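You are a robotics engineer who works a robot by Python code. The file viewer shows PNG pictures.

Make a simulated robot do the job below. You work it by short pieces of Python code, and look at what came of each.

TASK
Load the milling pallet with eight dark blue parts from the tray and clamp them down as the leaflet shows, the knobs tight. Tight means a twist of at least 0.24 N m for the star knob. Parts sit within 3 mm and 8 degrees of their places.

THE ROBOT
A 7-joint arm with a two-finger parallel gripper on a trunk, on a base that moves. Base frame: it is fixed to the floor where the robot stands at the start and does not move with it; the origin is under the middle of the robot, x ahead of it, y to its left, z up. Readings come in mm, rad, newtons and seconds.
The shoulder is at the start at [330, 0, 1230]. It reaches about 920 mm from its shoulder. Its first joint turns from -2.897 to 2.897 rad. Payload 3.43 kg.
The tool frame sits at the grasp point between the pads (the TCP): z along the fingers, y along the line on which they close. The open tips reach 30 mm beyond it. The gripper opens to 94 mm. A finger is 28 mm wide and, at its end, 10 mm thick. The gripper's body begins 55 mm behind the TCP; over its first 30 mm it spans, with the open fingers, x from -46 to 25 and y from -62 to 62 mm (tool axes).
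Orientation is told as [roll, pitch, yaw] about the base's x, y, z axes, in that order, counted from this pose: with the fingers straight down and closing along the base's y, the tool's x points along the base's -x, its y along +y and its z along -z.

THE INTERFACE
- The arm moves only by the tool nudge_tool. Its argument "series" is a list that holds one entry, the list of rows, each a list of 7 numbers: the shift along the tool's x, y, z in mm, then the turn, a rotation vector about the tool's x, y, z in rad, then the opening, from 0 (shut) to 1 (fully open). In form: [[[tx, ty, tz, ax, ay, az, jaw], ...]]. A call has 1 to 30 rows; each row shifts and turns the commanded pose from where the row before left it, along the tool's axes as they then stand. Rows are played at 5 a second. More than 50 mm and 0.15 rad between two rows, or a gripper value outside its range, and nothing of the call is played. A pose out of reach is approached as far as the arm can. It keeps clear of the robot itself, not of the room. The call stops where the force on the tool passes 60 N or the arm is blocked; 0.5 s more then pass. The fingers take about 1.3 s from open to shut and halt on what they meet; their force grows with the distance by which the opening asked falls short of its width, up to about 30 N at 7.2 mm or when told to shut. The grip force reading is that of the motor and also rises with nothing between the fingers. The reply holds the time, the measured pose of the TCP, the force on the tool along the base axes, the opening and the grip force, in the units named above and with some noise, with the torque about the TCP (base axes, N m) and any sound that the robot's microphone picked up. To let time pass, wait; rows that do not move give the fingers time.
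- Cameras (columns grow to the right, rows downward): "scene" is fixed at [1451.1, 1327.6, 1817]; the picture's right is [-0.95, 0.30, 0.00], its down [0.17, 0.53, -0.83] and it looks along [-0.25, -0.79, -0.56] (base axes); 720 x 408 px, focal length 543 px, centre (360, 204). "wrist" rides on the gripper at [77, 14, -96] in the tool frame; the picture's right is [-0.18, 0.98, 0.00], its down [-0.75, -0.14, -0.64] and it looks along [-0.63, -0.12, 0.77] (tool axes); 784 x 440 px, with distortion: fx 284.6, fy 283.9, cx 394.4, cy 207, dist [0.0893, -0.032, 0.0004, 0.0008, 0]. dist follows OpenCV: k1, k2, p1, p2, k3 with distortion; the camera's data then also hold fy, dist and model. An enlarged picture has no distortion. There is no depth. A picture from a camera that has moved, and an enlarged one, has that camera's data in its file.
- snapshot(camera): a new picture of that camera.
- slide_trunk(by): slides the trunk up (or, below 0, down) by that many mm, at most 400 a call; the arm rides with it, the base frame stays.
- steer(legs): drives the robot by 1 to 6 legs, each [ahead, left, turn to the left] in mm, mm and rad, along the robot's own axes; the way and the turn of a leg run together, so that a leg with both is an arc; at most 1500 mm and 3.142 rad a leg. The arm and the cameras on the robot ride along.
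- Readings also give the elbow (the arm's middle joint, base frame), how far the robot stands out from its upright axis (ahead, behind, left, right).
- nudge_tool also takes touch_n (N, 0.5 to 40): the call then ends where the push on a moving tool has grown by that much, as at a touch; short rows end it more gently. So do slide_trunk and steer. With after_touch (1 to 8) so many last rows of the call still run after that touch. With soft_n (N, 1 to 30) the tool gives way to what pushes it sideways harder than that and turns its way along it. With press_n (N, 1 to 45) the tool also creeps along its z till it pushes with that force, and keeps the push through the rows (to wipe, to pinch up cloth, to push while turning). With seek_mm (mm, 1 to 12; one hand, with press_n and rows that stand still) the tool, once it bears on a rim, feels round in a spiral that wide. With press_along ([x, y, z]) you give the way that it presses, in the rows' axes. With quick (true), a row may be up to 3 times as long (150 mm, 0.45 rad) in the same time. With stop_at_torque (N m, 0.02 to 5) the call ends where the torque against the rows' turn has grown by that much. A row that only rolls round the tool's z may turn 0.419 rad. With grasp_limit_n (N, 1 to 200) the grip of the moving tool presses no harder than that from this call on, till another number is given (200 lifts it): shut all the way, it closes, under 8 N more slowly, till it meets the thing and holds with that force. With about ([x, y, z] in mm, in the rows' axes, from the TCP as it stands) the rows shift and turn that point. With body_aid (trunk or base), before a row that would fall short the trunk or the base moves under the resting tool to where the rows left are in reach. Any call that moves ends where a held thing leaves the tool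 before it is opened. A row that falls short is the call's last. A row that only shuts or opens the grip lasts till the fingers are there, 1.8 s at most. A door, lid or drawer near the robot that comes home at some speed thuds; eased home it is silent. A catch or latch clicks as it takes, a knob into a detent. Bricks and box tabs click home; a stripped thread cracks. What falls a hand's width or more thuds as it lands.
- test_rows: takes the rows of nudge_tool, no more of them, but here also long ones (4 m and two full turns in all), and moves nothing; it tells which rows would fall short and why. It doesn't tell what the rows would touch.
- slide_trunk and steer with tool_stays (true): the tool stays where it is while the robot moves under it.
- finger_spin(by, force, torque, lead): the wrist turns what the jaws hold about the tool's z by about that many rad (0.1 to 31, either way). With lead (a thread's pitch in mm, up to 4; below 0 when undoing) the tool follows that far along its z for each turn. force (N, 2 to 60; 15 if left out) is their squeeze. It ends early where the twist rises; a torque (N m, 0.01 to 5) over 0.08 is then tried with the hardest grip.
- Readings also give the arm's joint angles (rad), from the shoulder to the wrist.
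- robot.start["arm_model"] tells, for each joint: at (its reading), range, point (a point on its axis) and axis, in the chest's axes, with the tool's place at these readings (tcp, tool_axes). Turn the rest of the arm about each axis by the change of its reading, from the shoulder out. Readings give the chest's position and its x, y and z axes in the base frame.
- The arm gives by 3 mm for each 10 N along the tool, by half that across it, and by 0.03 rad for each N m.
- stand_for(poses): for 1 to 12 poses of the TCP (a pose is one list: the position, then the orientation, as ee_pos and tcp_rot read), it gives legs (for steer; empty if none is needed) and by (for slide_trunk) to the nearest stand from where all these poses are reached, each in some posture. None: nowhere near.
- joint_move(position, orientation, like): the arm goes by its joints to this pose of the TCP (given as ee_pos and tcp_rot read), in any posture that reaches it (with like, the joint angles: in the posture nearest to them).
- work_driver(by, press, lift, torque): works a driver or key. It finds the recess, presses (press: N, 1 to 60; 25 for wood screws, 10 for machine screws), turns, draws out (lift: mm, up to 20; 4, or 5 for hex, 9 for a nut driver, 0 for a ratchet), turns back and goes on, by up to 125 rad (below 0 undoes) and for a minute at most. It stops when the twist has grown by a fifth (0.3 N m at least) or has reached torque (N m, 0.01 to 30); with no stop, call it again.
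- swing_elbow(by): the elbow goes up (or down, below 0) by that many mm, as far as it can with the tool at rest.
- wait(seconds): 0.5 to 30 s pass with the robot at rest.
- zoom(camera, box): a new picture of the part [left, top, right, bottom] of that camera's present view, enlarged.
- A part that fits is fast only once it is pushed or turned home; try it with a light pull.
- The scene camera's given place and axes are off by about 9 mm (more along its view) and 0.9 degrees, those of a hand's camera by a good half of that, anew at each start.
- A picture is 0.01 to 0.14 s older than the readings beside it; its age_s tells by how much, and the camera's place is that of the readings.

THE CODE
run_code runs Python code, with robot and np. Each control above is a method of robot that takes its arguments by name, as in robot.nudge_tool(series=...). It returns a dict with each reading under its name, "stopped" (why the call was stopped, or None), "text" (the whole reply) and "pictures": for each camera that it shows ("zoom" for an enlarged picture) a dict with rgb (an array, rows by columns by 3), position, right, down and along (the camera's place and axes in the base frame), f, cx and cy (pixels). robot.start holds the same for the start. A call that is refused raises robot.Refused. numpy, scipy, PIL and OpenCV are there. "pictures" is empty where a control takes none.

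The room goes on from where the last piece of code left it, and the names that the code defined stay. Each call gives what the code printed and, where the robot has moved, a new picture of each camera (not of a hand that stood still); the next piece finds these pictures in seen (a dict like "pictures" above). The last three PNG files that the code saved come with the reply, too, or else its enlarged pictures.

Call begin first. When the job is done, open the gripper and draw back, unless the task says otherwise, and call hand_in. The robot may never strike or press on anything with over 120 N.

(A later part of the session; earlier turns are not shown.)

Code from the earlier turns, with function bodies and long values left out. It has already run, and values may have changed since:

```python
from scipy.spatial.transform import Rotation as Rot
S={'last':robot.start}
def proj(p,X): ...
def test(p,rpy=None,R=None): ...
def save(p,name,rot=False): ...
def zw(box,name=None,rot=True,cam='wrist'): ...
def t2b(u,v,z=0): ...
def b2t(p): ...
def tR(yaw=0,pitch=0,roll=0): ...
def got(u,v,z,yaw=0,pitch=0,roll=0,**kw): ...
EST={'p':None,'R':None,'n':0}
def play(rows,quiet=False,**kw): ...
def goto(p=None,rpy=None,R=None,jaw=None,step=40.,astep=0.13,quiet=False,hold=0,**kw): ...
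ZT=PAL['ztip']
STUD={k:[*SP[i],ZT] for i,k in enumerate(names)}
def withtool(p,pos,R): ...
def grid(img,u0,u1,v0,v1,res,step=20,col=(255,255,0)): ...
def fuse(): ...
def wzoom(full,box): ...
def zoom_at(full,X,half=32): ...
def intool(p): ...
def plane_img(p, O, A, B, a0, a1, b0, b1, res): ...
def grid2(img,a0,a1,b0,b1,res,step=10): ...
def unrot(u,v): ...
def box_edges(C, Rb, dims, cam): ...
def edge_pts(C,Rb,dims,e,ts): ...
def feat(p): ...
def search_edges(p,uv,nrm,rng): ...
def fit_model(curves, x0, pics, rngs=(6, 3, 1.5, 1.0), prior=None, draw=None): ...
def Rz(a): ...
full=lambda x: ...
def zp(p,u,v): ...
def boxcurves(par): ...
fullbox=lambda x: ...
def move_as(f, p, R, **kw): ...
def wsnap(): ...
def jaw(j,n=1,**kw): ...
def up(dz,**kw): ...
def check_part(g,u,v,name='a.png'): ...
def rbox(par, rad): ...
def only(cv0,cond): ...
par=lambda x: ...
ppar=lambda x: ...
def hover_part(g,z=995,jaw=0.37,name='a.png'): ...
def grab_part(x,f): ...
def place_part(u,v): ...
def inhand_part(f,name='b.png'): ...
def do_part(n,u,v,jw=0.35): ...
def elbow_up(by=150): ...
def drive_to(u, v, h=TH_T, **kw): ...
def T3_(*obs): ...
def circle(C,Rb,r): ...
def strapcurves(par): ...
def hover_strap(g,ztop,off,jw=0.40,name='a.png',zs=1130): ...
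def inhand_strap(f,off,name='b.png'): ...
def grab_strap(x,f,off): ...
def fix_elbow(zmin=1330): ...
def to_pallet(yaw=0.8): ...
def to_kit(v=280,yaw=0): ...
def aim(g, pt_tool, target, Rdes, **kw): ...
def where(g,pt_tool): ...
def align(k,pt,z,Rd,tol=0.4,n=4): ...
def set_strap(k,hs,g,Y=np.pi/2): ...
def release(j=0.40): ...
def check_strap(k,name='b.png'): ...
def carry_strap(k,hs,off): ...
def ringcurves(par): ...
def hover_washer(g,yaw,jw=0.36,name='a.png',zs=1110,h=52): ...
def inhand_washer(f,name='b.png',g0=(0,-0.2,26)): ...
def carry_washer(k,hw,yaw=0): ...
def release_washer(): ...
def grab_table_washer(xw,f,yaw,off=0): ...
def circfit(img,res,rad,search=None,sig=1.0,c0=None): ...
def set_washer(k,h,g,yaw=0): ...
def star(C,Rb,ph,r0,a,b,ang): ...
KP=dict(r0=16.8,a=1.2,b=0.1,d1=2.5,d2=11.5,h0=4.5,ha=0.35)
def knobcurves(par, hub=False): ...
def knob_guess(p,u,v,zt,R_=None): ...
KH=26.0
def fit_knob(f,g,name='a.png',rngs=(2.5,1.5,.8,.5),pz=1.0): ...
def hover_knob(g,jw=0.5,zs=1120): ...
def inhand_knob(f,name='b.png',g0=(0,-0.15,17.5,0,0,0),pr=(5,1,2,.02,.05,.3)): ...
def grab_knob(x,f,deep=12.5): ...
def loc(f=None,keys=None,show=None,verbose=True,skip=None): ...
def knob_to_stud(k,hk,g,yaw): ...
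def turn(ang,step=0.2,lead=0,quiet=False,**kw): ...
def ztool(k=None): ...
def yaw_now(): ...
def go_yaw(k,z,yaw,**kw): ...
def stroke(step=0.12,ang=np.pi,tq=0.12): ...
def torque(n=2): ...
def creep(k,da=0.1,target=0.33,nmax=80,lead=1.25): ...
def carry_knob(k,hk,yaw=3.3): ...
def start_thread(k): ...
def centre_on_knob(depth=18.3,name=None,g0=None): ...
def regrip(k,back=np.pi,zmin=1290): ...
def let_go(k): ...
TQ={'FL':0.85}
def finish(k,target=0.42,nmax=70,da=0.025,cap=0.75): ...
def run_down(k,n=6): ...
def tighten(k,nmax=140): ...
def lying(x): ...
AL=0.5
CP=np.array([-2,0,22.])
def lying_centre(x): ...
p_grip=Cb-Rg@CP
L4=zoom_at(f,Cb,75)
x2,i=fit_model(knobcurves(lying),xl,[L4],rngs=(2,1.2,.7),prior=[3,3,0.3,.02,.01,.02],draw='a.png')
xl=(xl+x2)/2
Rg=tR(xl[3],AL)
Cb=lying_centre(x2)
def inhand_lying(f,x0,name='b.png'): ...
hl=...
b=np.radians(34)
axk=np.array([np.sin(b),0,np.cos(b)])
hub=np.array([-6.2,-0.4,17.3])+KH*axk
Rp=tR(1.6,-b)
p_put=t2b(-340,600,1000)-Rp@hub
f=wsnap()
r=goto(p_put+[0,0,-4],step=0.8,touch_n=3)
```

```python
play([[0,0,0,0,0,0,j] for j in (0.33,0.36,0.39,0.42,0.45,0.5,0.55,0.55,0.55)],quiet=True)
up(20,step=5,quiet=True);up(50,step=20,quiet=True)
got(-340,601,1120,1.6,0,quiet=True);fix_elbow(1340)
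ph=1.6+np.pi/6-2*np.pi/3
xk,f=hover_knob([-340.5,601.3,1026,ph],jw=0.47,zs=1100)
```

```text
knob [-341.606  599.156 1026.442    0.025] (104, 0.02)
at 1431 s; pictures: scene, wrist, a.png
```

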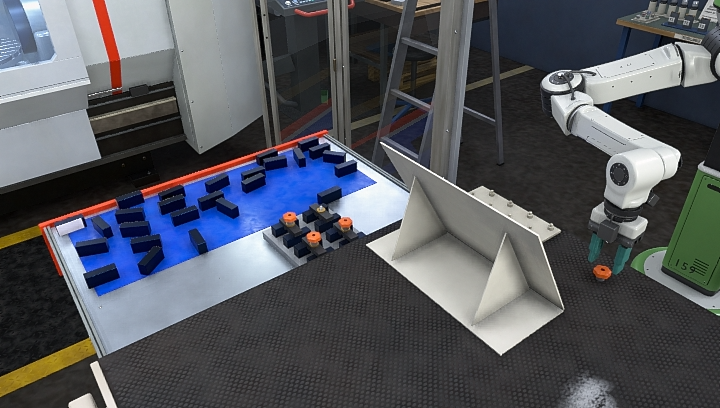

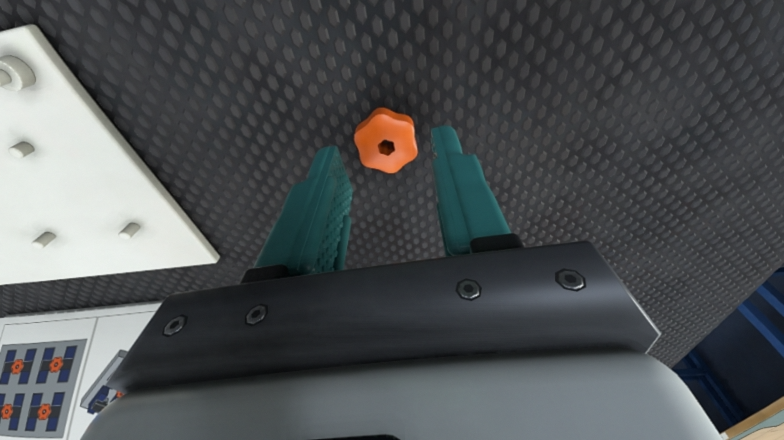

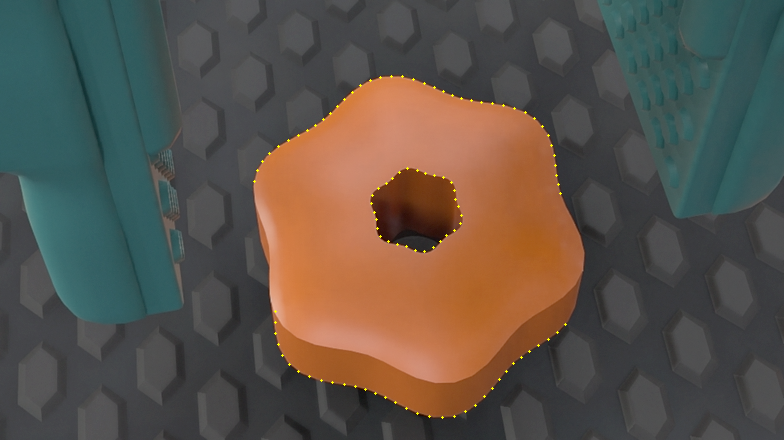

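```python
hk=grab_knob(xk,f)
got(-420,490,1170,0.5,quiet=True);drive_to(-600,380)
k='NR';s=STUD[k];to_pallet(1.0)
got(s[0],s[1],1090,2.0,quiet=True)
r=got(s[0],s[1],1080,3.3,quiet=True);print(r['joint angles'],b2t(r['elbow']))
got(s[0],s[1],1053,3.3,quiet=True,hold=2,step=10)
g=loc(show='c.png');h2=inhand_knob(g)
zz=zoom_at(g,t2b(-50,56,986),70);x,i=knob_guess(zz,-50,56,990);xm,i=fit_knob(g,[x[0],x[1],990,x[2]],pz=0.3);print(xm,i)
```

```text
in hand [ 0.46  -1.001 19.363] [-0.015 -0.005  0.245] (104, 0.02)
in hand [ 0.018 -0.169 18.041] [-0.014 -0.006  0.239] (104, 0.02)
t 1435.0 pos [682.5, 612.7, 1043.7] rot [-0.004, 0.0, 0.39] F [0.1, -0.4, 0.0] T [0.01, 0.02, -0.04] w 30.5 gf 30.3 stop None
    mean force: [-0.01, -0.06, 0.02] | joints allow a turn about the tool's z of: [1.92, -4.363]
in hand [ 0.274 -0.325 18.044] [-0.164 -0.344  0.212] (86, 0.02)
base(table) [-599.044  375.573    0.   ] 0.331 tcp [-340.219  488.807 1169.9  ] None
base(table) [-605.297 -168.062    0.   ] 0.33 tcp [-344.654  -71.043 1178.2  ] None
base(table) [-389.863 -168.958    0.   ] 0.33 tcp [-136.794  -76.875 1176.6  ] None
[0.97, 1.48, -1.819, 2.063, 1.375, -1.393, -2.215] [-290.622 -298.73  1348.4  ]
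loc ['NR'] shift [-0.018 -0.61   0.08 ] chi 1.2 tool [ -50.001  -57.166 1053.596] ypr [-2985.301    -0.148    -5.846]
in hand [ 0.1   -0.362 18.24 ] [-0.325  0.139  0.136] (91, 0.05)
[-49.235  55.739 989.954   0.35 ] (104, 0.03)
at 1454 s; pictures: scene, wrist, c.png, b.png, a.png
```

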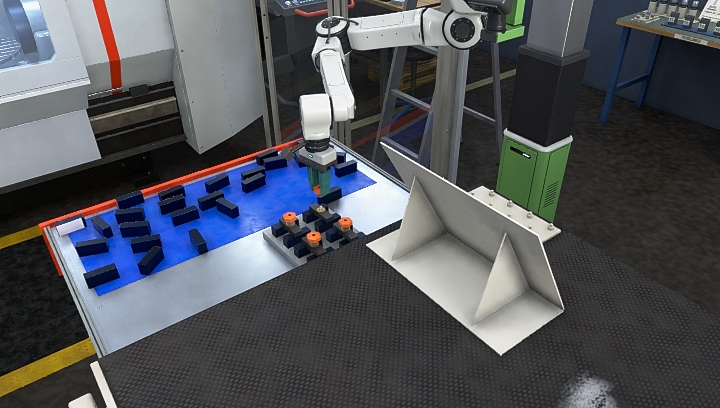

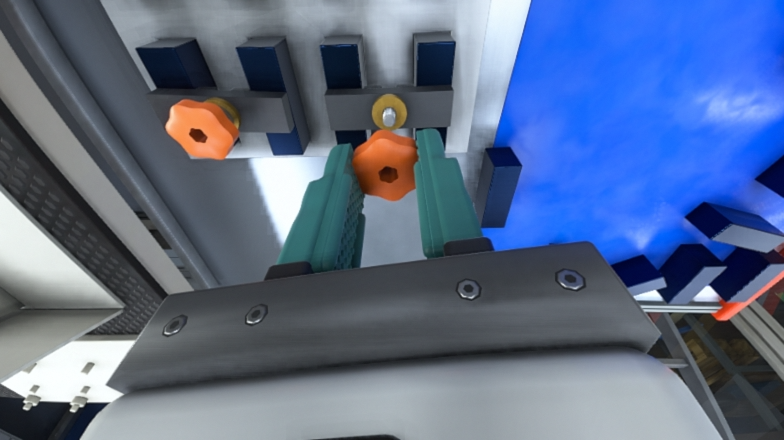

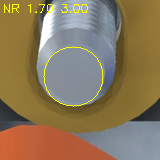

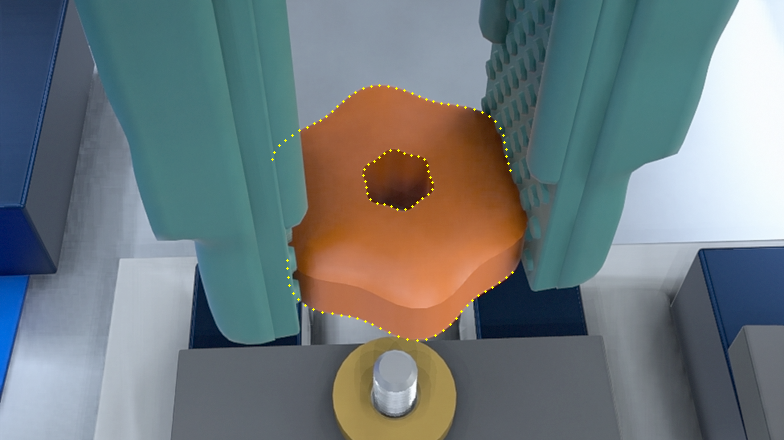

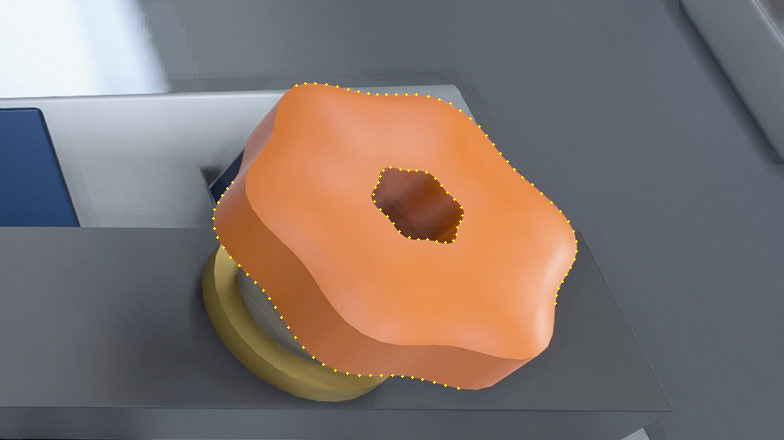

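```python
h=(hk+h2)/2;pt=np.array([h[0]-0.2,h[1]+0.05,h[2]+KH]);Rd=tR(3.3)
aim(g,pt,[s[0],s[1],ZT+14],Rd,step=8,quiet=True,hold=1)
aim(g,pt,[s[0],s[1],ZT+2.5],Rd,step=5,quiet=True,hold=2)
for it in range(4):
    f=wsnap();xm2,i=fit_knob(f,xm,pz=0.5,name='a.png');d=xm2[:3]-xm[:3]
    e=where(f,pt)-d-[s[0],s[1],ZT];print('landmark shift',d,i,'off',e)
    if np.linalg.norm(e[:2])<0.45: break
    move_as(f,f['T'][0]-(t2b(e[0],e[1])-t2b(0,0))*0.6,f['T'][1],quiet=True,hold=1)
r=goto(EST['p']+[0,0,-9.5],step=0.7,touch_n=3,quiet=True)
dz=where(wsnap(),pt)[2]-ZT;print('hub depth',dz,r['wrist_force'])
ok=start_thread('NR') if dz<-4.5 else None
```

```text
landmark shift [-0.16   0.231 -0.095] (104, 0.03) off [-0.075  0.564  2.58 ]
landmark shift [-0.722  0.278  0.009] (104, 0.02) off [-0.103 -0.59   3.136]
landmark shift [-0.291  0.943  0.265] (104, 0.02) off [-0.006 -0.534  2.503]
landmark shift [-0.072  0.916  0.126] (104, 0.02) off [ 0.122 -0.085  2.471]
t 1461.0 pos [1189.7, 103.4, 1011.9] rot [0.003, 0.0, -2.617] F [-1.3, -0.2, -1.9] T [-0.02, 0.06, -0.02] w 30.4 gf 30.2 stop stopped in row 13: the force on the tool changed by as much as was asked; the commanded pose now lies on the row's line, as far along as the tool got
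    joints allow a turn about the tool's z of: [5.585, -0.873] | stopped in row 13: the force on the tool changed by as much as was asked; the commanded pose now lies on the row's line, as far along as the tool got
hub depth -6.322715341297908 [-1.3, -0.2, -1.9]
t 1467.3 pos [1189.7, 103.2, 1012.5] rot [0.0, 0.003, 0.529] F [-3.6, -3.9, 2.3] T [0.05, 0.27, 0.0] w 30.5 gf 29.7 stop None
    joints allow a turn about the tool's z of: [2.443, -4.014]
[-337.021 -230.954 1153.1  ]
t 1469.7 pos [1189.7, 103.2, 1012.5] rot [0.0, 0.003, 0.524] F [-0.3, -0.6, -3.0] T [-0.01, 0.02, 0.01] w 30.5 gf 29.9 stop stopped in row 9: the force on the tool changed by as much as was asked; the commanded pose now lies on the row's line, as far along as the tool got
    joints allow a turn about the tool's z of: [2.443, -4.014] | stopped in row 9: the force on the tool changed by as much as was asked; the commanded pose now lies on the row's line, as far along as the tool got
pull test: caught True rise 0.0
at 1470 s; pictures: scene, wrist, a.png
```

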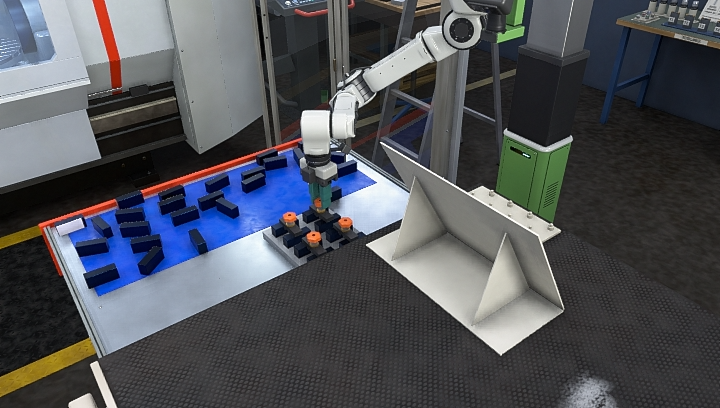

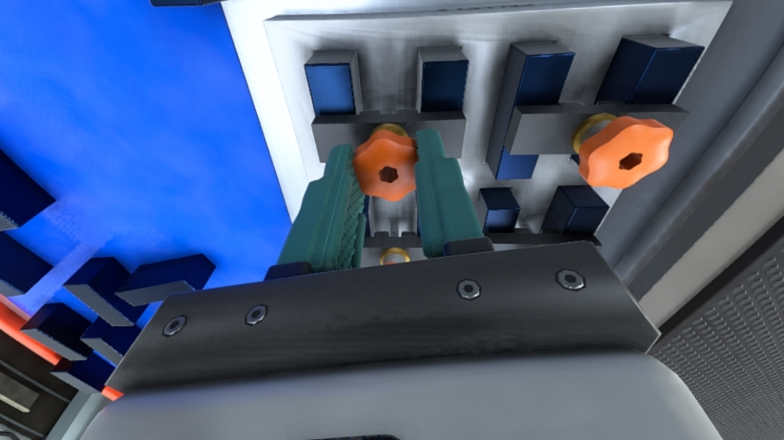

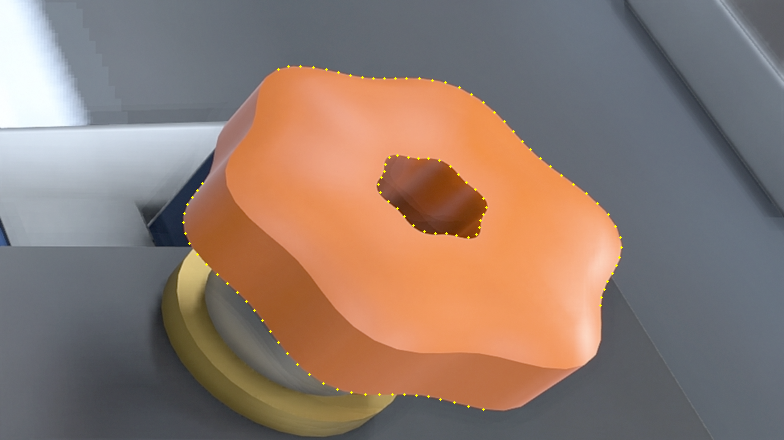

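```python
run_down('NR',6)
```

```text
elbow [-262.968 -273.636 1378.9  ]
regrip: top [-49.712 -55.516 994.516] lag 0.001 yaw 3.3 w 30.5 F [-0.19, 0.15, 0.16]
stroke end yaw 0.16 F [-3.6, -2.4, 2.2] T [0.01, 0.08, 0.03] w 30.5 elbow z 1282.5
regrip: top [-49.725 -55.721 993.732] lag 0.003 yaw 3.3 w 30.0 F [0.02, -0.39, 0.77]
stroke end yaw 0.15 F [-2.5, -0.1, 0.7] T [0.0, 0.05, 0.03] w 30.0 elbow z 1278.8
regrip: top [-49.533 -55.054 993.336] lag 0.003 yaw 3.29 w 30.1 F [0.26, -1.11, 0.56]
stroke end yaw 0.15 F [0.7, -2.2, -0.2] T [0.13, 0.22, 0.01] w 30.0 elbow z 1288.8
regrip: top [-49.931 -55.849 992.176] lag 0.002 yaw 3.29 w 30.2 F [0.22, -0.93, 0.04]
stroke end yaw 0.15 F [0.7, -1.7, 1.0] T [0.1, 0.24, 0.06] w 30.2 elbow z 1286.0
regrip: top [-49.545 -55.74  991.177] lag -0.001 yaw 3.28 w 30.4 F [1.23, -0.17, 0.02]
stroke end yaw 0.14 F [2.0, 1.0, -4.2] T [0.04, 0.02, -0.04] w 30.4 elbow z 1279.9
regrip: top [-49.42  -55.86  991.098] lag 0.004 yaw 3.28 w 30.6 F [-0.42, -0.25, -0.01]
stroke end yaw 0.14 F [-2.2, -3.6, 0.0] T [0.13, 0.21, 0.04] w 30.5 elbow z 1285.6
at 1560 s; pictures: scene, wrist, b.png
```

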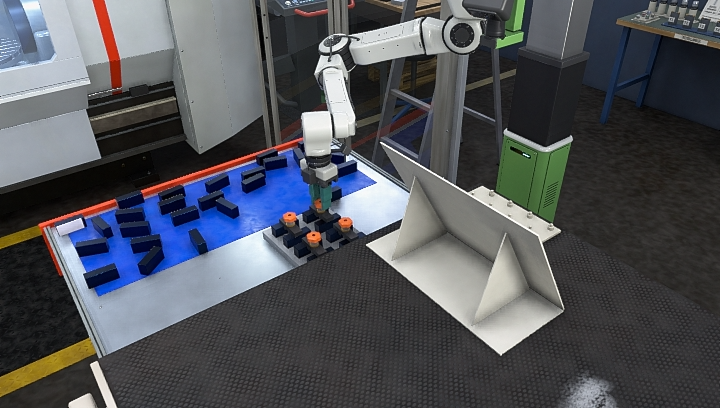

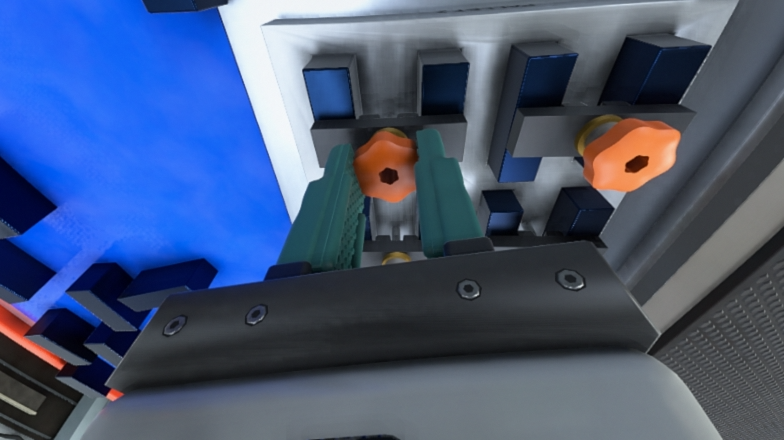

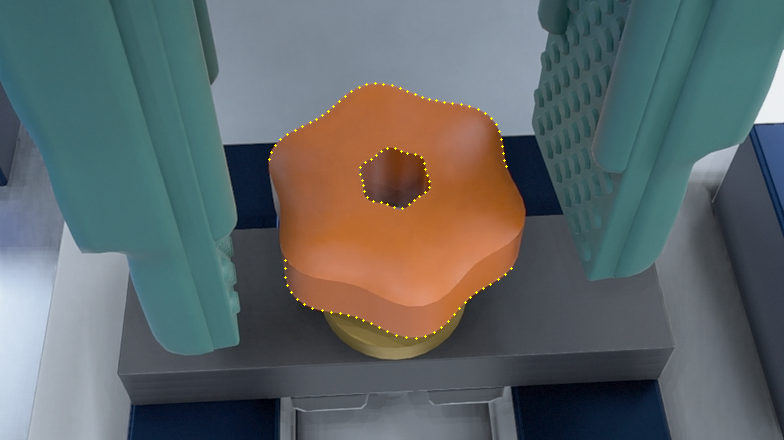

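```python
def tighten(k,nmax=160):
    tot=0;log=[];hist=[0.05]
    known=('t:','ee_pos','tcp_rot','wrist_force','ft_torque','width','grip_force','joint','elbow','trunk travel','robot x','stands out','chest','mean force')
    for i in range(nmax):
        lvl=np.mean(hist[-2:]);da=0.15 if lvl<0.13 else (0.07 if lvl<0.24 else 0.025)
        if yaw_now()-da<0.1 or S['last']['elbow'][2]<1220: regrip(k,back=np.pi/3*np.floor((3.5-yaw_now())/(np.pi/3)),zmin=1350)
        r=turn(da,da,lead=1.25,quiet=True);a=r['ft_torque'][2];T=torque(2)[2];tot+=da;hist.append(max(a,T))
        ex=[l for l in r['text'].split('\n') if not l.startswith(known)]
        log.append('%.2f:%.2f/%.2f'%(tot,a,T))
        if ex or r['stopped']: print(ex,r['stopped']);break
        if T>=0.47 or a>0.8:
            torque(4);T=torque(4)[2];log.append('(held %.2f)'%T)
            if T>=0.45 or a>0.8: print(' '.join(log));return T
    print(' '.join(log),S['last']['mean force'],S['last']['width']);return None
TQ['NR']=tighten('NR')
f=wsnap();h=inhand_knob(f,g0=(0,0,18.5,0,0,0));print(where(f,h[:3]),b2t(S['last']['elbow']),TQ)
```

```text
regrip: top [-48.888 -55.233 990.424] lag 0.003 yaw 3.28 w 30.3 F [-0.59, 0.08, 0.56]
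regrip: top [-50.37  -55.204 989.931] lag 0.002 yaw 3.3 w 30.2 F [-0.41, -0.36, 0.04]
0.15:0.03/0.01 0.30:0.05/0.04 0.45:0.05/-0.06 0.60:0.01/-0.04 0.75:0.00/0.01 0.90:0.05/0.01 1.05:0.03/-0.02 1.20:0.03/-0.00 1.35:0.05/-0.01 1.50:0.04/0.02 1.65:0.06/0.01 1.80:0.05/0.04 1.95:0.08/0.05 2.10:0.10/0.03 2.25:0.11/0.04 2.40:0.11/0.03 2.55:0.13/0.05 2.70:0.14/0.06 2.77:0.17/0.08 2.84:0.12/0.06 2.91:0.19/0.04 2.98:0.13/0.07 3.05:0.15/0.08 3.12:0.13/0.08 3.19:0.15/0.08 3.26:0.17/0.07 3.33:0.17/0.10 3.40:0.16/0.07 3.47:0.23/0.08 3.54:0.18/0.07 3.61:0.23/0.07 3.68:0.16/0.09 3.75:0.12/0.07 3.82:0.28/0.10 3.89:0.19/0.10 3.96:0.25/0.11 4.03:0.25/0.10 4.05:0.29/0.10 4.08:0.25/0.11 4.10:0.18/0.12 4.17:0.24/0.12 4.24:0.30/0.11 4.27:0.32/0.12 4.29:0.27/0.12 4.32:0.29/0.12 4.34:0.27/0.12 4.37:0.31/0.12 4.40:0.31/0.12 4.42:0.38/0.14 4.45:0.28/0.12 4.47:0.29/0.14 4.50:0.30/0.18 4.52:0.34/0.16 4.55:0.29/0.14 4.57:0.37/0.14 4.60:0.34/0.14 4.62:0.33/0.19 4.65:0.37/0.15 4.67:0.32/0.16 4.70:0.35/0.16 4.72:0.34/0.16 4.75:0.35/0.16 4.77:0.42/0.21 4.80:0.38/0.16 4.82:0.37/0.15 4.85:0.40/0.17 4.87:0.37/0.17 4.90:0.28/0.14 4.92:0.36/0.19 4.95:0.37/0.17 4.97:0.45/0.24 5.00:0.78/0.73 (held 0.69)
in hand [ 0.068 -0.299 18.322] [-0.026 -0.475 -0.578] (89, 0.03)
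[-49.629 -55.771 990.304] [-274.736 -285.416 1331.6  ] {'FL': 0.85, 'FR': np.float64(0.5525), 'NL': np.float64(0.5575000000000001), 'NR': np.float64(0.6875)}
at 1693 s; pictures: scene, wrist, b.png
```

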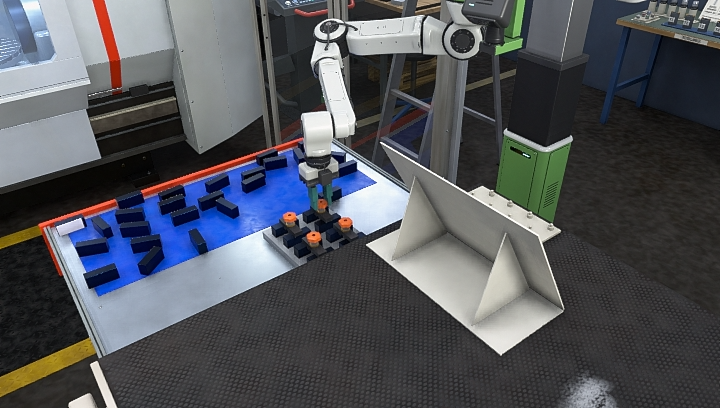

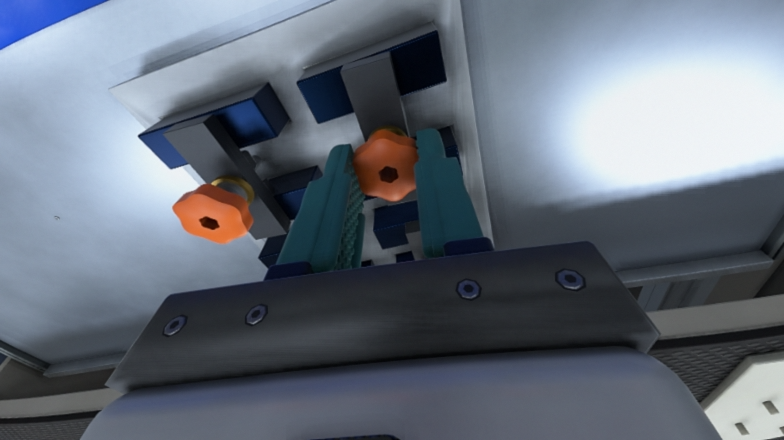

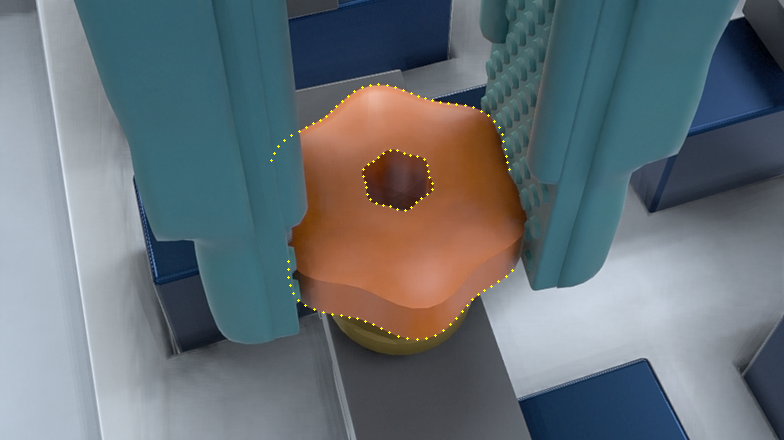

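```python
let_go('NR')
got(0,-150,1090,1.57,0,jaw=1.0,quiet=True)
print(test(t2b(0,-150,1015),R=tR(1.57,-0.6)))
got(0,-150,1060,1.57,-0.6,quiet=True)
r=got(0,-150,1015,1.57,-0.6,quiet=True,step=10,hold=3,touch_n=8);print(b2t(r['elbow']))
f=wsnap();print(b2t(f['position']),proj(f,[t2b(50,-56,965),t2b(-50,-56,965)]))
sv={}
for k in ('FR','NR'):
    s=STUD[k];sv[k]=zoom_at(f,t2b(s[0],s[1],968),60)
save(sv['FR'],'a.png',True);save(sv['NR'],'b.png',True)
```

```text
knob top [-49.744 -55.86  990.678]
every row is in reach
[-333.912 -304.486 1275.2  ]
[ -18.088 -265.401 1052.294] [[343.504 184.4  ]
 [468.321 163.226]]
at 1704 s; pictures: scene, wrist, a.png, b.png
```

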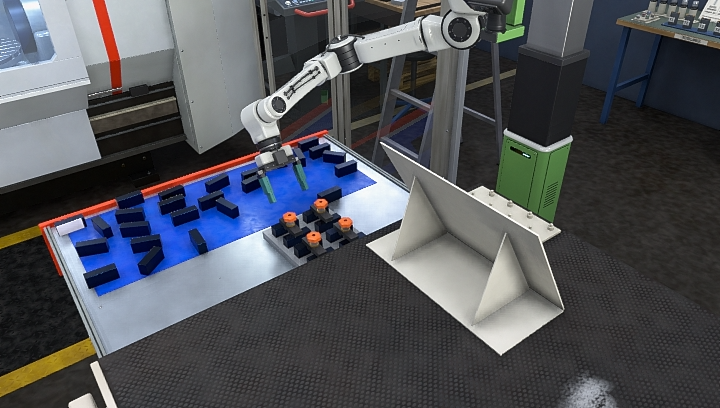

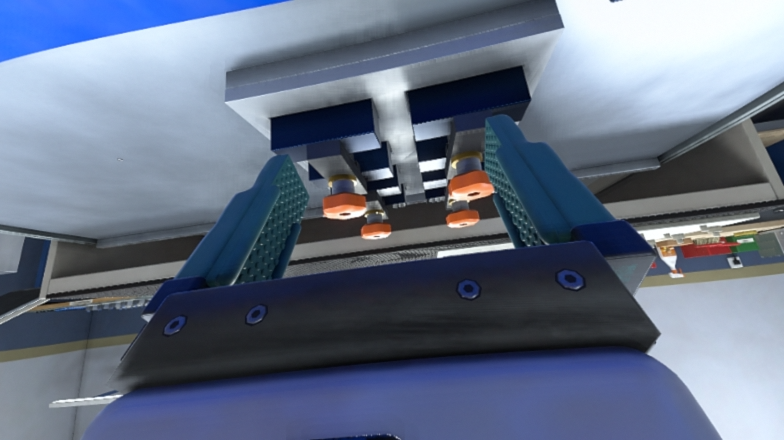

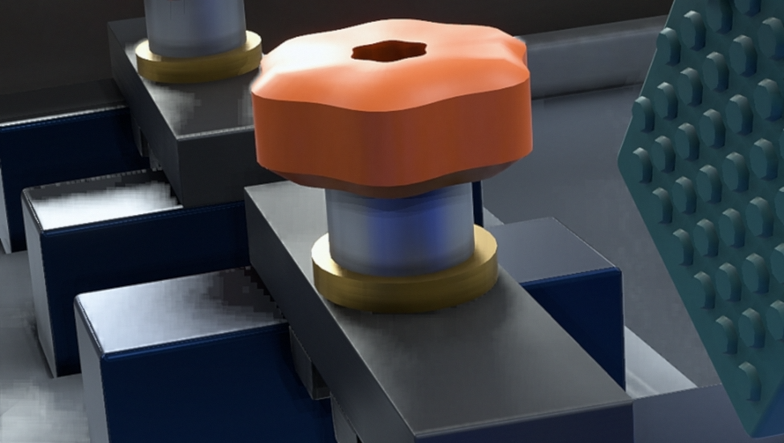

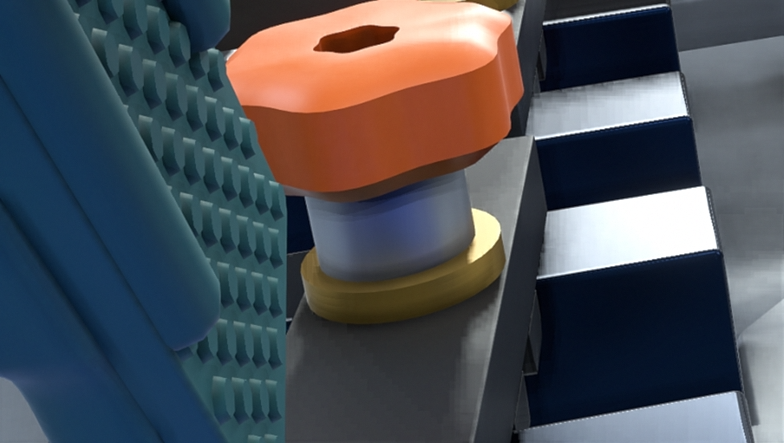

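```python
ims=[]
for k in ('FR','NR'):
    s=STUD[k];zz=zoom_at(f,t2b(s[0],s[1],976),55)
    im=plane_img(zz,t2b(s[0],s[1],0),t2b(1,0,0)-t2b(0,0,0),[0,0,-1],-22,22,-996,-950,0.08)
    ims.append(grid2(im,-22,22,-996,-950,0.08,5))
save(np.hstack(ims),'a.png')
got(0,-150,1060,1.57,-0.6,quiet=True)
got(0,-60,1090,1.57,-0.3,quiet=True)
print(test(t2b(120,0,1050),R=tR(3.14,-0.3)))
```

```text
every row is in reach
at 1706 s; pictures: scene, wrist, a.png
```

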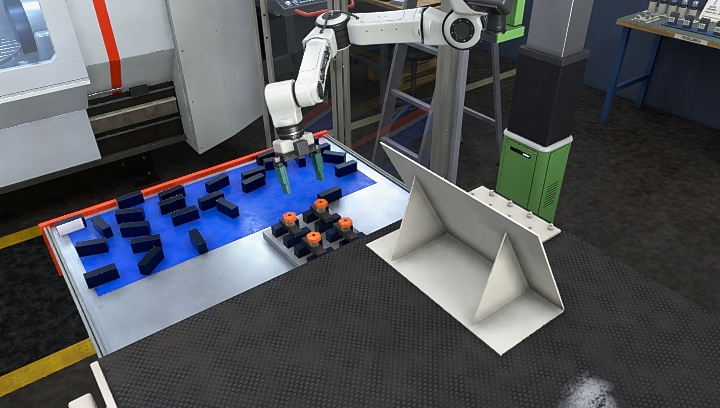

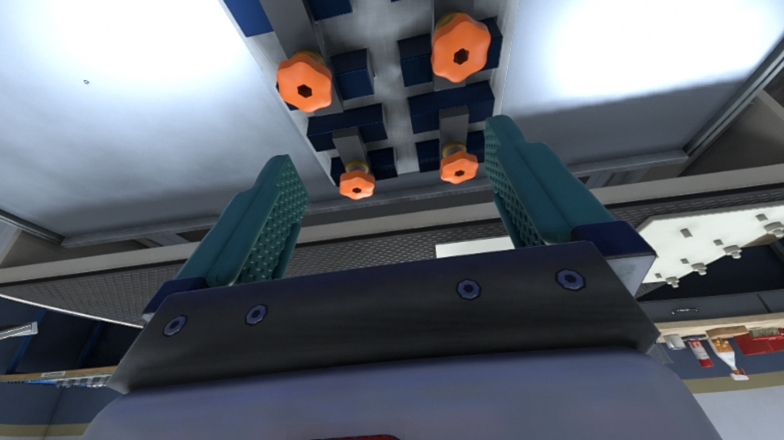

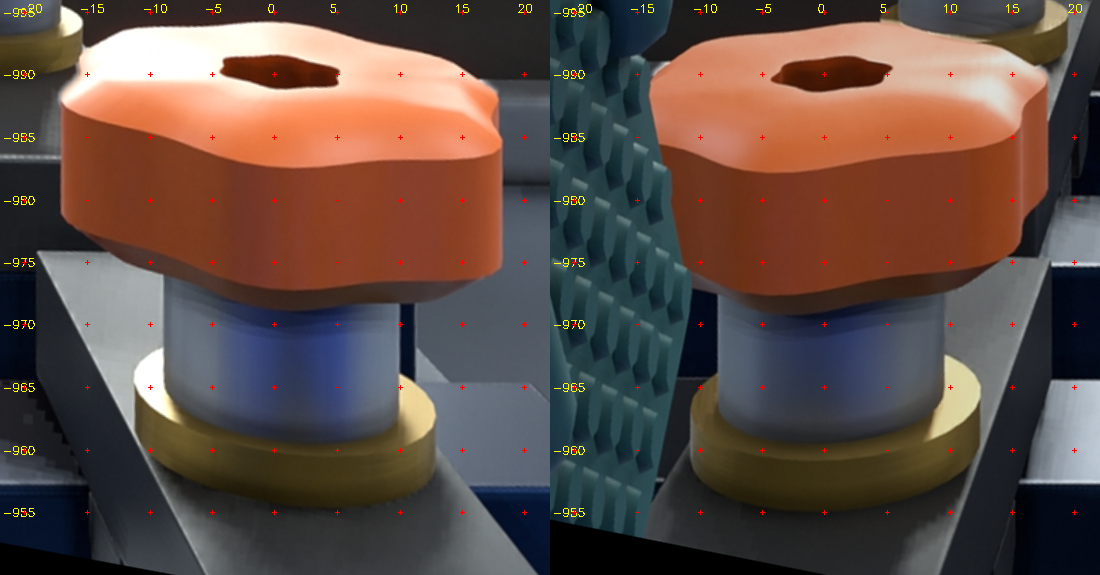

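```python
got(60,-20,1090,2.4,0,quiet=True)
got(90,-10,1075,3.14,-0.1,quiet=True)
print(test(t2b(105,-10,1040),R=tR(3.14,-0.4)))
r=got(105,-10,1040,3.14,-0.4,quiet=True,step=15,hold=3);print(r['joint angles'],b2t(r['elbow']))
f=wsnap();print(b2t(f['position']),proj(f,[t2b(50,-56,965),t2b(50,56,965)]))
ims=[]
for k in ('FR','FL'):
    s=STUD[k];zz=zoom_at(f,t2b(s[0],s[1],962),85);sv[k+'b']=zz
    im=plane_img(zz,t2b(62,s[1],0),t2b(0,1,0)-t2b(0,0,0),[0,0,-1],-50,50,-985,-935,0.09)
    ims.append(grid2(im,-50,50,-985,-935,0.09,10))
save(np.vstack(ims),'a.png')
```

```text
every row is in reach
[0.105, 1.37, -1.724, 0.456, 1.745, -1.682, -2.817] [-157.168  -16.346 1318.   ]
[ 207.54   -29.423 1103.556] [[459.119 132.174]
 [307.481 159.827]]
at 1711 s; pictures: scene, wrist, a.png
```

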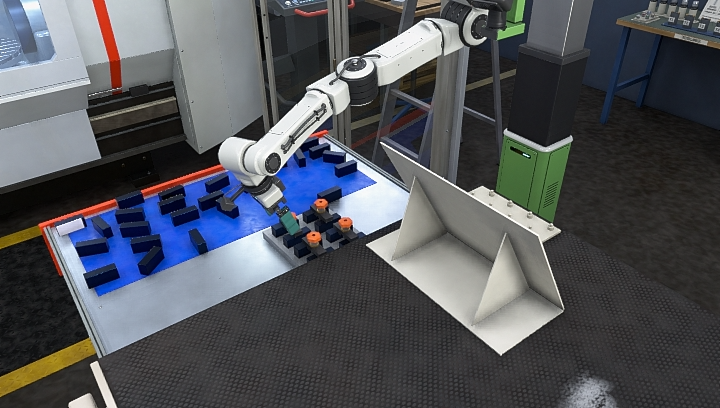

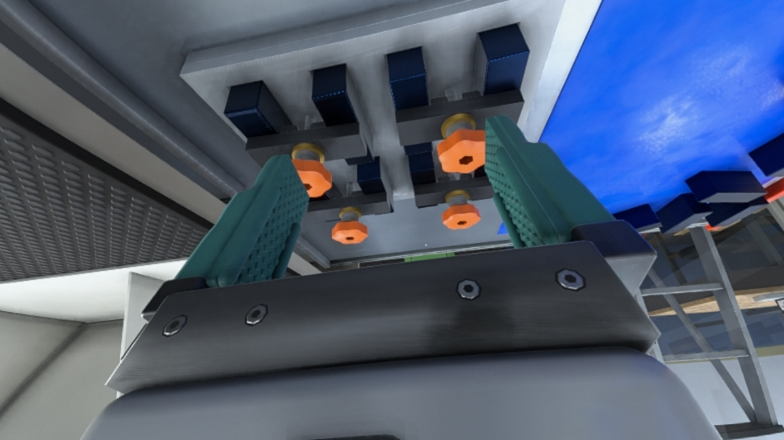

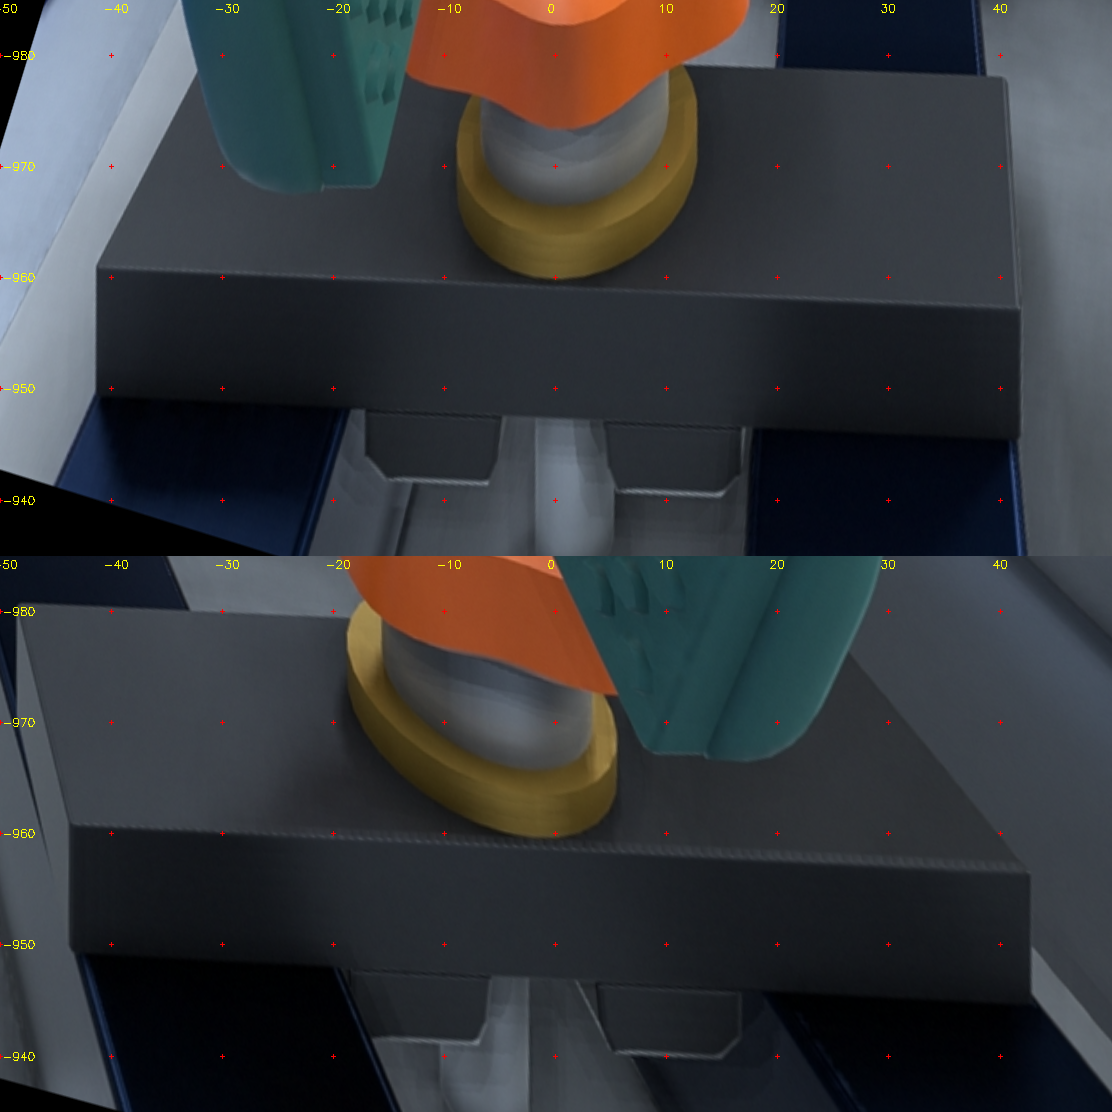

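```python
got(90,-10,1075,3.14,-0.1,quiet=True)
got(50,-56,1075,2.0,0,quiet=True);got(50,-56,1075,0.4,0,jaw=0.49,quiet=True);fix_elbow(1350)
got(50,-56,1040,0.4,0,quiet=True,hold=2,step=10)
f=wsnap();zz=zoom_at(f,t2b(50,-56,986),70);x,i=knob_guess(zz,50,-56,990.2);xm,i=fit_knob(f,[x[0],x[1],990.2,x[2]]);print(xm,i)
ph=(xm[3]-0.0)%(np.pi/3);print('grip yaw',ph)
move_as(f,t2b(xm[0],xm[1],1030),tR(ph),quiet=True,step=8)
r=move_as(f,t2b(xm[0],xm[1],xm[2]+18.3),tR(ph),quiet=True,step=4,touch_n=4)
h,f=centre_on_knob(name='b.png');print(h)
r=jaw(0,3);YSEAT=yaw_now();print(YSEAT)
log=[];tot=0
for da in [0.025]*16+[0.05]*12+[0.1]*16:
    if yaw_now()+da>3.5: break
    r=turn(-da,da,lead=1.25,quiet=True);a=r['ft_torque'][2];T=torque(2)[2];tot-=da
    log.append('%.2f:%.2f/%.2f'%(tot,a,T))
print(' '.join(log),S['last']['mean force'])
```

```text
[ 50.83  -55.989 990.293   0.156] (104, 0.03)
grip yaw 0.15597608939356591
[ 0.308 -0.408 18.084  0.001]
t 1723.3 pos [1283.1, 138.9, 1008.3] rot [0.007, 0.003, 0.522] F [-0.1, -1.0, 1.2] T [0.0, 0.04, 0.0] w 30.1 gf 30.2 stop None
    mean force: [-0.38, -0.34, 0.64] | joints allow a turn about the tool's z of: [2.967, -3.665]
0.1577526381131964
-0.03:-0.40/-0.36 -0.05:-0.54/-0.39 -0.08:-0.59/-0.38 -0.10:-0.57/-0.37 -0.12:-0.54/-0.37 -0.15:-0.52/-0.35 -0.17:-0.54/-0.33 -0.20:-0.46/-0.31 -0.22:-0.47/-0.29 -0.25:-0.44/-0.28 -0.27:-0.49/-0.24 -0.30:-0.40/-0.21 -0.33:-0.43/-0.21 -0.35:-0.32/-0.16 -0.38:-0.32/-0.16 -0.40:-0.33/-0.14 -0.45:-0.30/-0.14 -0.50:-0.18/-0.06 -0.55:-0.20/-0.06 -0.60:-0.22/-0.07 -0.65:-0.15/-0.04 -0.70:-0.21/-0.02 -0.75:-0.21/-0.09 -0.80:-0.14/-0.05 -0.85:-0.20/-0.01 -0.90:-0.21/-0.03 -0.95:-0.17/-0.05 -1.00:-0.12/-0.04 -1.10:-0.12/-0.04 -1.20:-0.19/-0.02 -1.30:-0.13/-0.03 -1.40:-0.11/-0.03 -1.50:-0.09/-0.01 -1.60:-0.10/-0.02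 -1.70:-0.10/-0.04 -1.80:-0.03/-0.02 -1.90:-0.03/-0.01 -2.00:-0.02/-0.01 -2.10:-0.06/-0.01 -2.20:-0.02/-0.05 -2.30:-0.03/-0.03 -2.40:-0.04/0.03 -2.50:-0.04/0.00 -2.60:-0.02/0.00 [-0.93, -0.17, 3.89]
at 1789 s; pictures: scene, wrist, a.png, b.png
```

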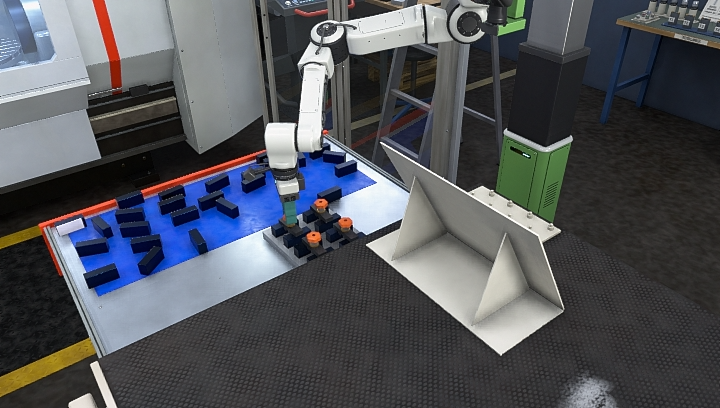

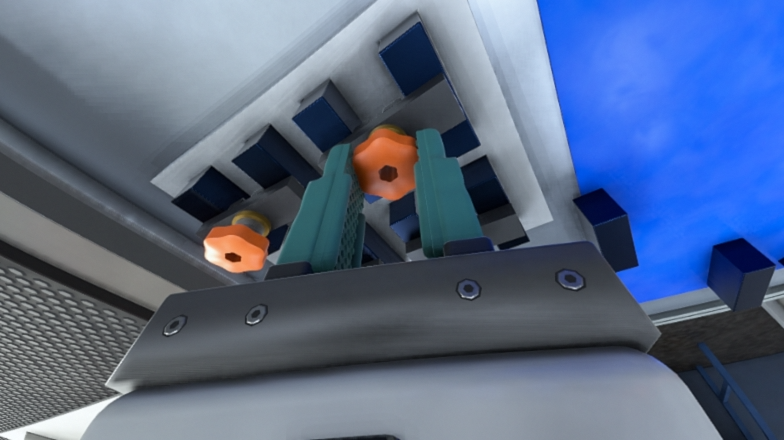

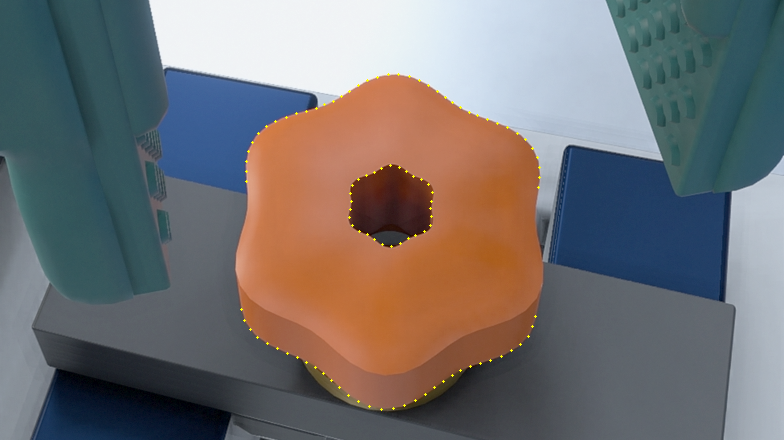

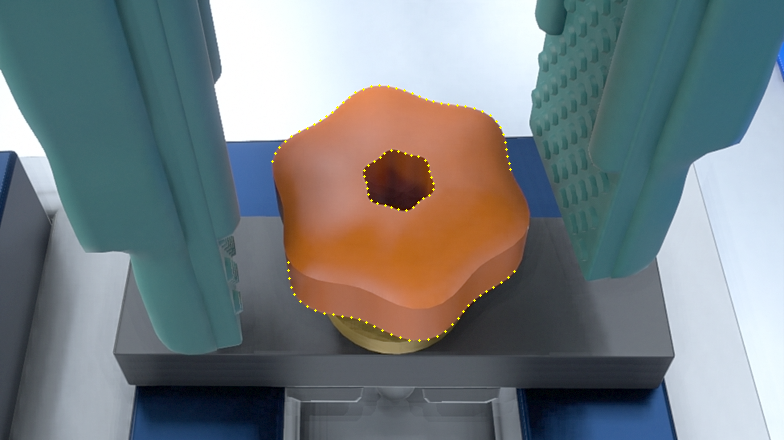

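```python
print('backed off by',yaw_now()-YSEAT)
jaw(0.49,3,quiet=True);fix_elbow(1350);h,f=centre_on_knob(name='b.png');print(h,where(f,h[:3]));jaw(0,3,quiet=True)
y0=yaw_now();print('to old seat',y0-YSEAT)
TQ['FR']=tighten('FR')
print('now past old seat by',YSEAT-yaw_now())
f=wsnap();h=inhand_knob(f,g0=(0,0,18.5,0,0,0));print(where(f,h[:3]))
```

```text
backed off by 2.5999999999999996
elbow [-205.144 -204.499 1391.1  ]
[ 0.102 -0.417 17.795  0.002] [ 50.267 -55.603 991.635]
to old seat 2.5999999999999996
0.15:0.04/-0.03 0.30:0.07/0.00 0.45:0.03/0.04 0.60:0.03/0.03 0.75:0.04/0.05 0.90:0.06/0.03 1.05:0.10/0.04 1.20:0.03/0.04 1.35:0.13/0.06 1.50:0.18/0.06 1.57:0.14/0.04 1.64:0.16/0.08 1.71:0.15/0.06 1.78:0.20/0.06 1.85:0.19/0.08 1.92:0.17/0.04 1.99:0.18/0.07 2.06:0.22/0.07 2.13:0.21/0.07 2.20:0.31/0.15 2.22:0.30/0.17 2.25:0.27/0.18 2.27:0.39/0.20 2.30:0.41/0.21 2.32:0.43/0.24 2.35:0.43/0.25 2.37:0.44/0.29 2.40:0.47/0.32 2.42:0.54/0.30 2.45:0.55/0.34 2.47:0.58/0.36 2.50:0.57/0.37 2.52:0.57/0.40 2.55:0.59/0.39 2.57:0.60/0.37 2.60:0.57/0.40 2.62:0.59/0.55 (held 0.52)
now past old seat by 0.0050000000000001155
in hand [-0.141 -0.324 17.271] [ 0.07  -0.094 -0.268] (83, 0.02)
[ 50.972 -57.129 988.747]
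at 1853 s; pictures: scene, wrist, b.png
```

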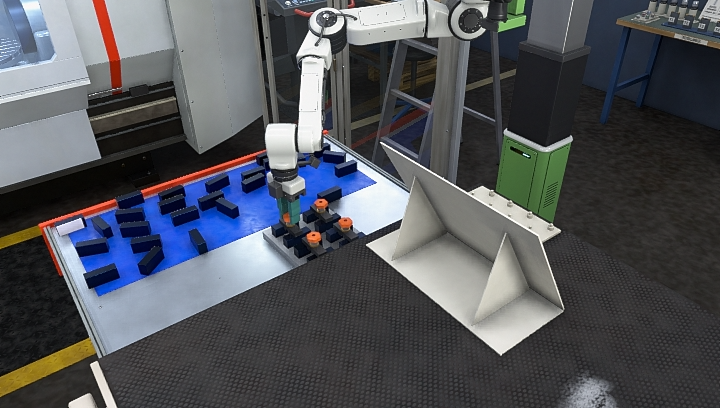

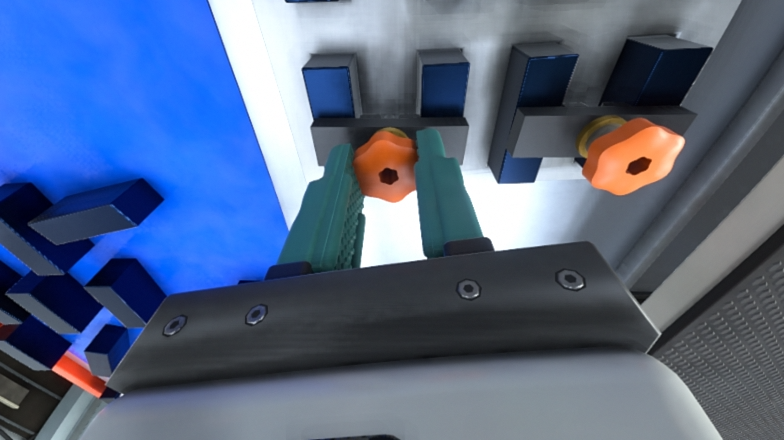

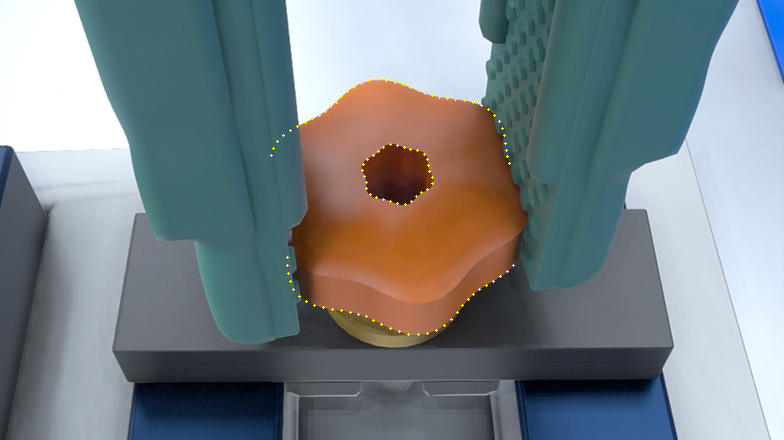

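```python
import inspect
r = let_go('FR')
print(r['text'] if isinstance(r, dict) and 'text' in r else r)
```

```text
knob top [ 50.092 -57.159 988.515]
None
at 1859 s; pictures: scene, wrist, b.png
```

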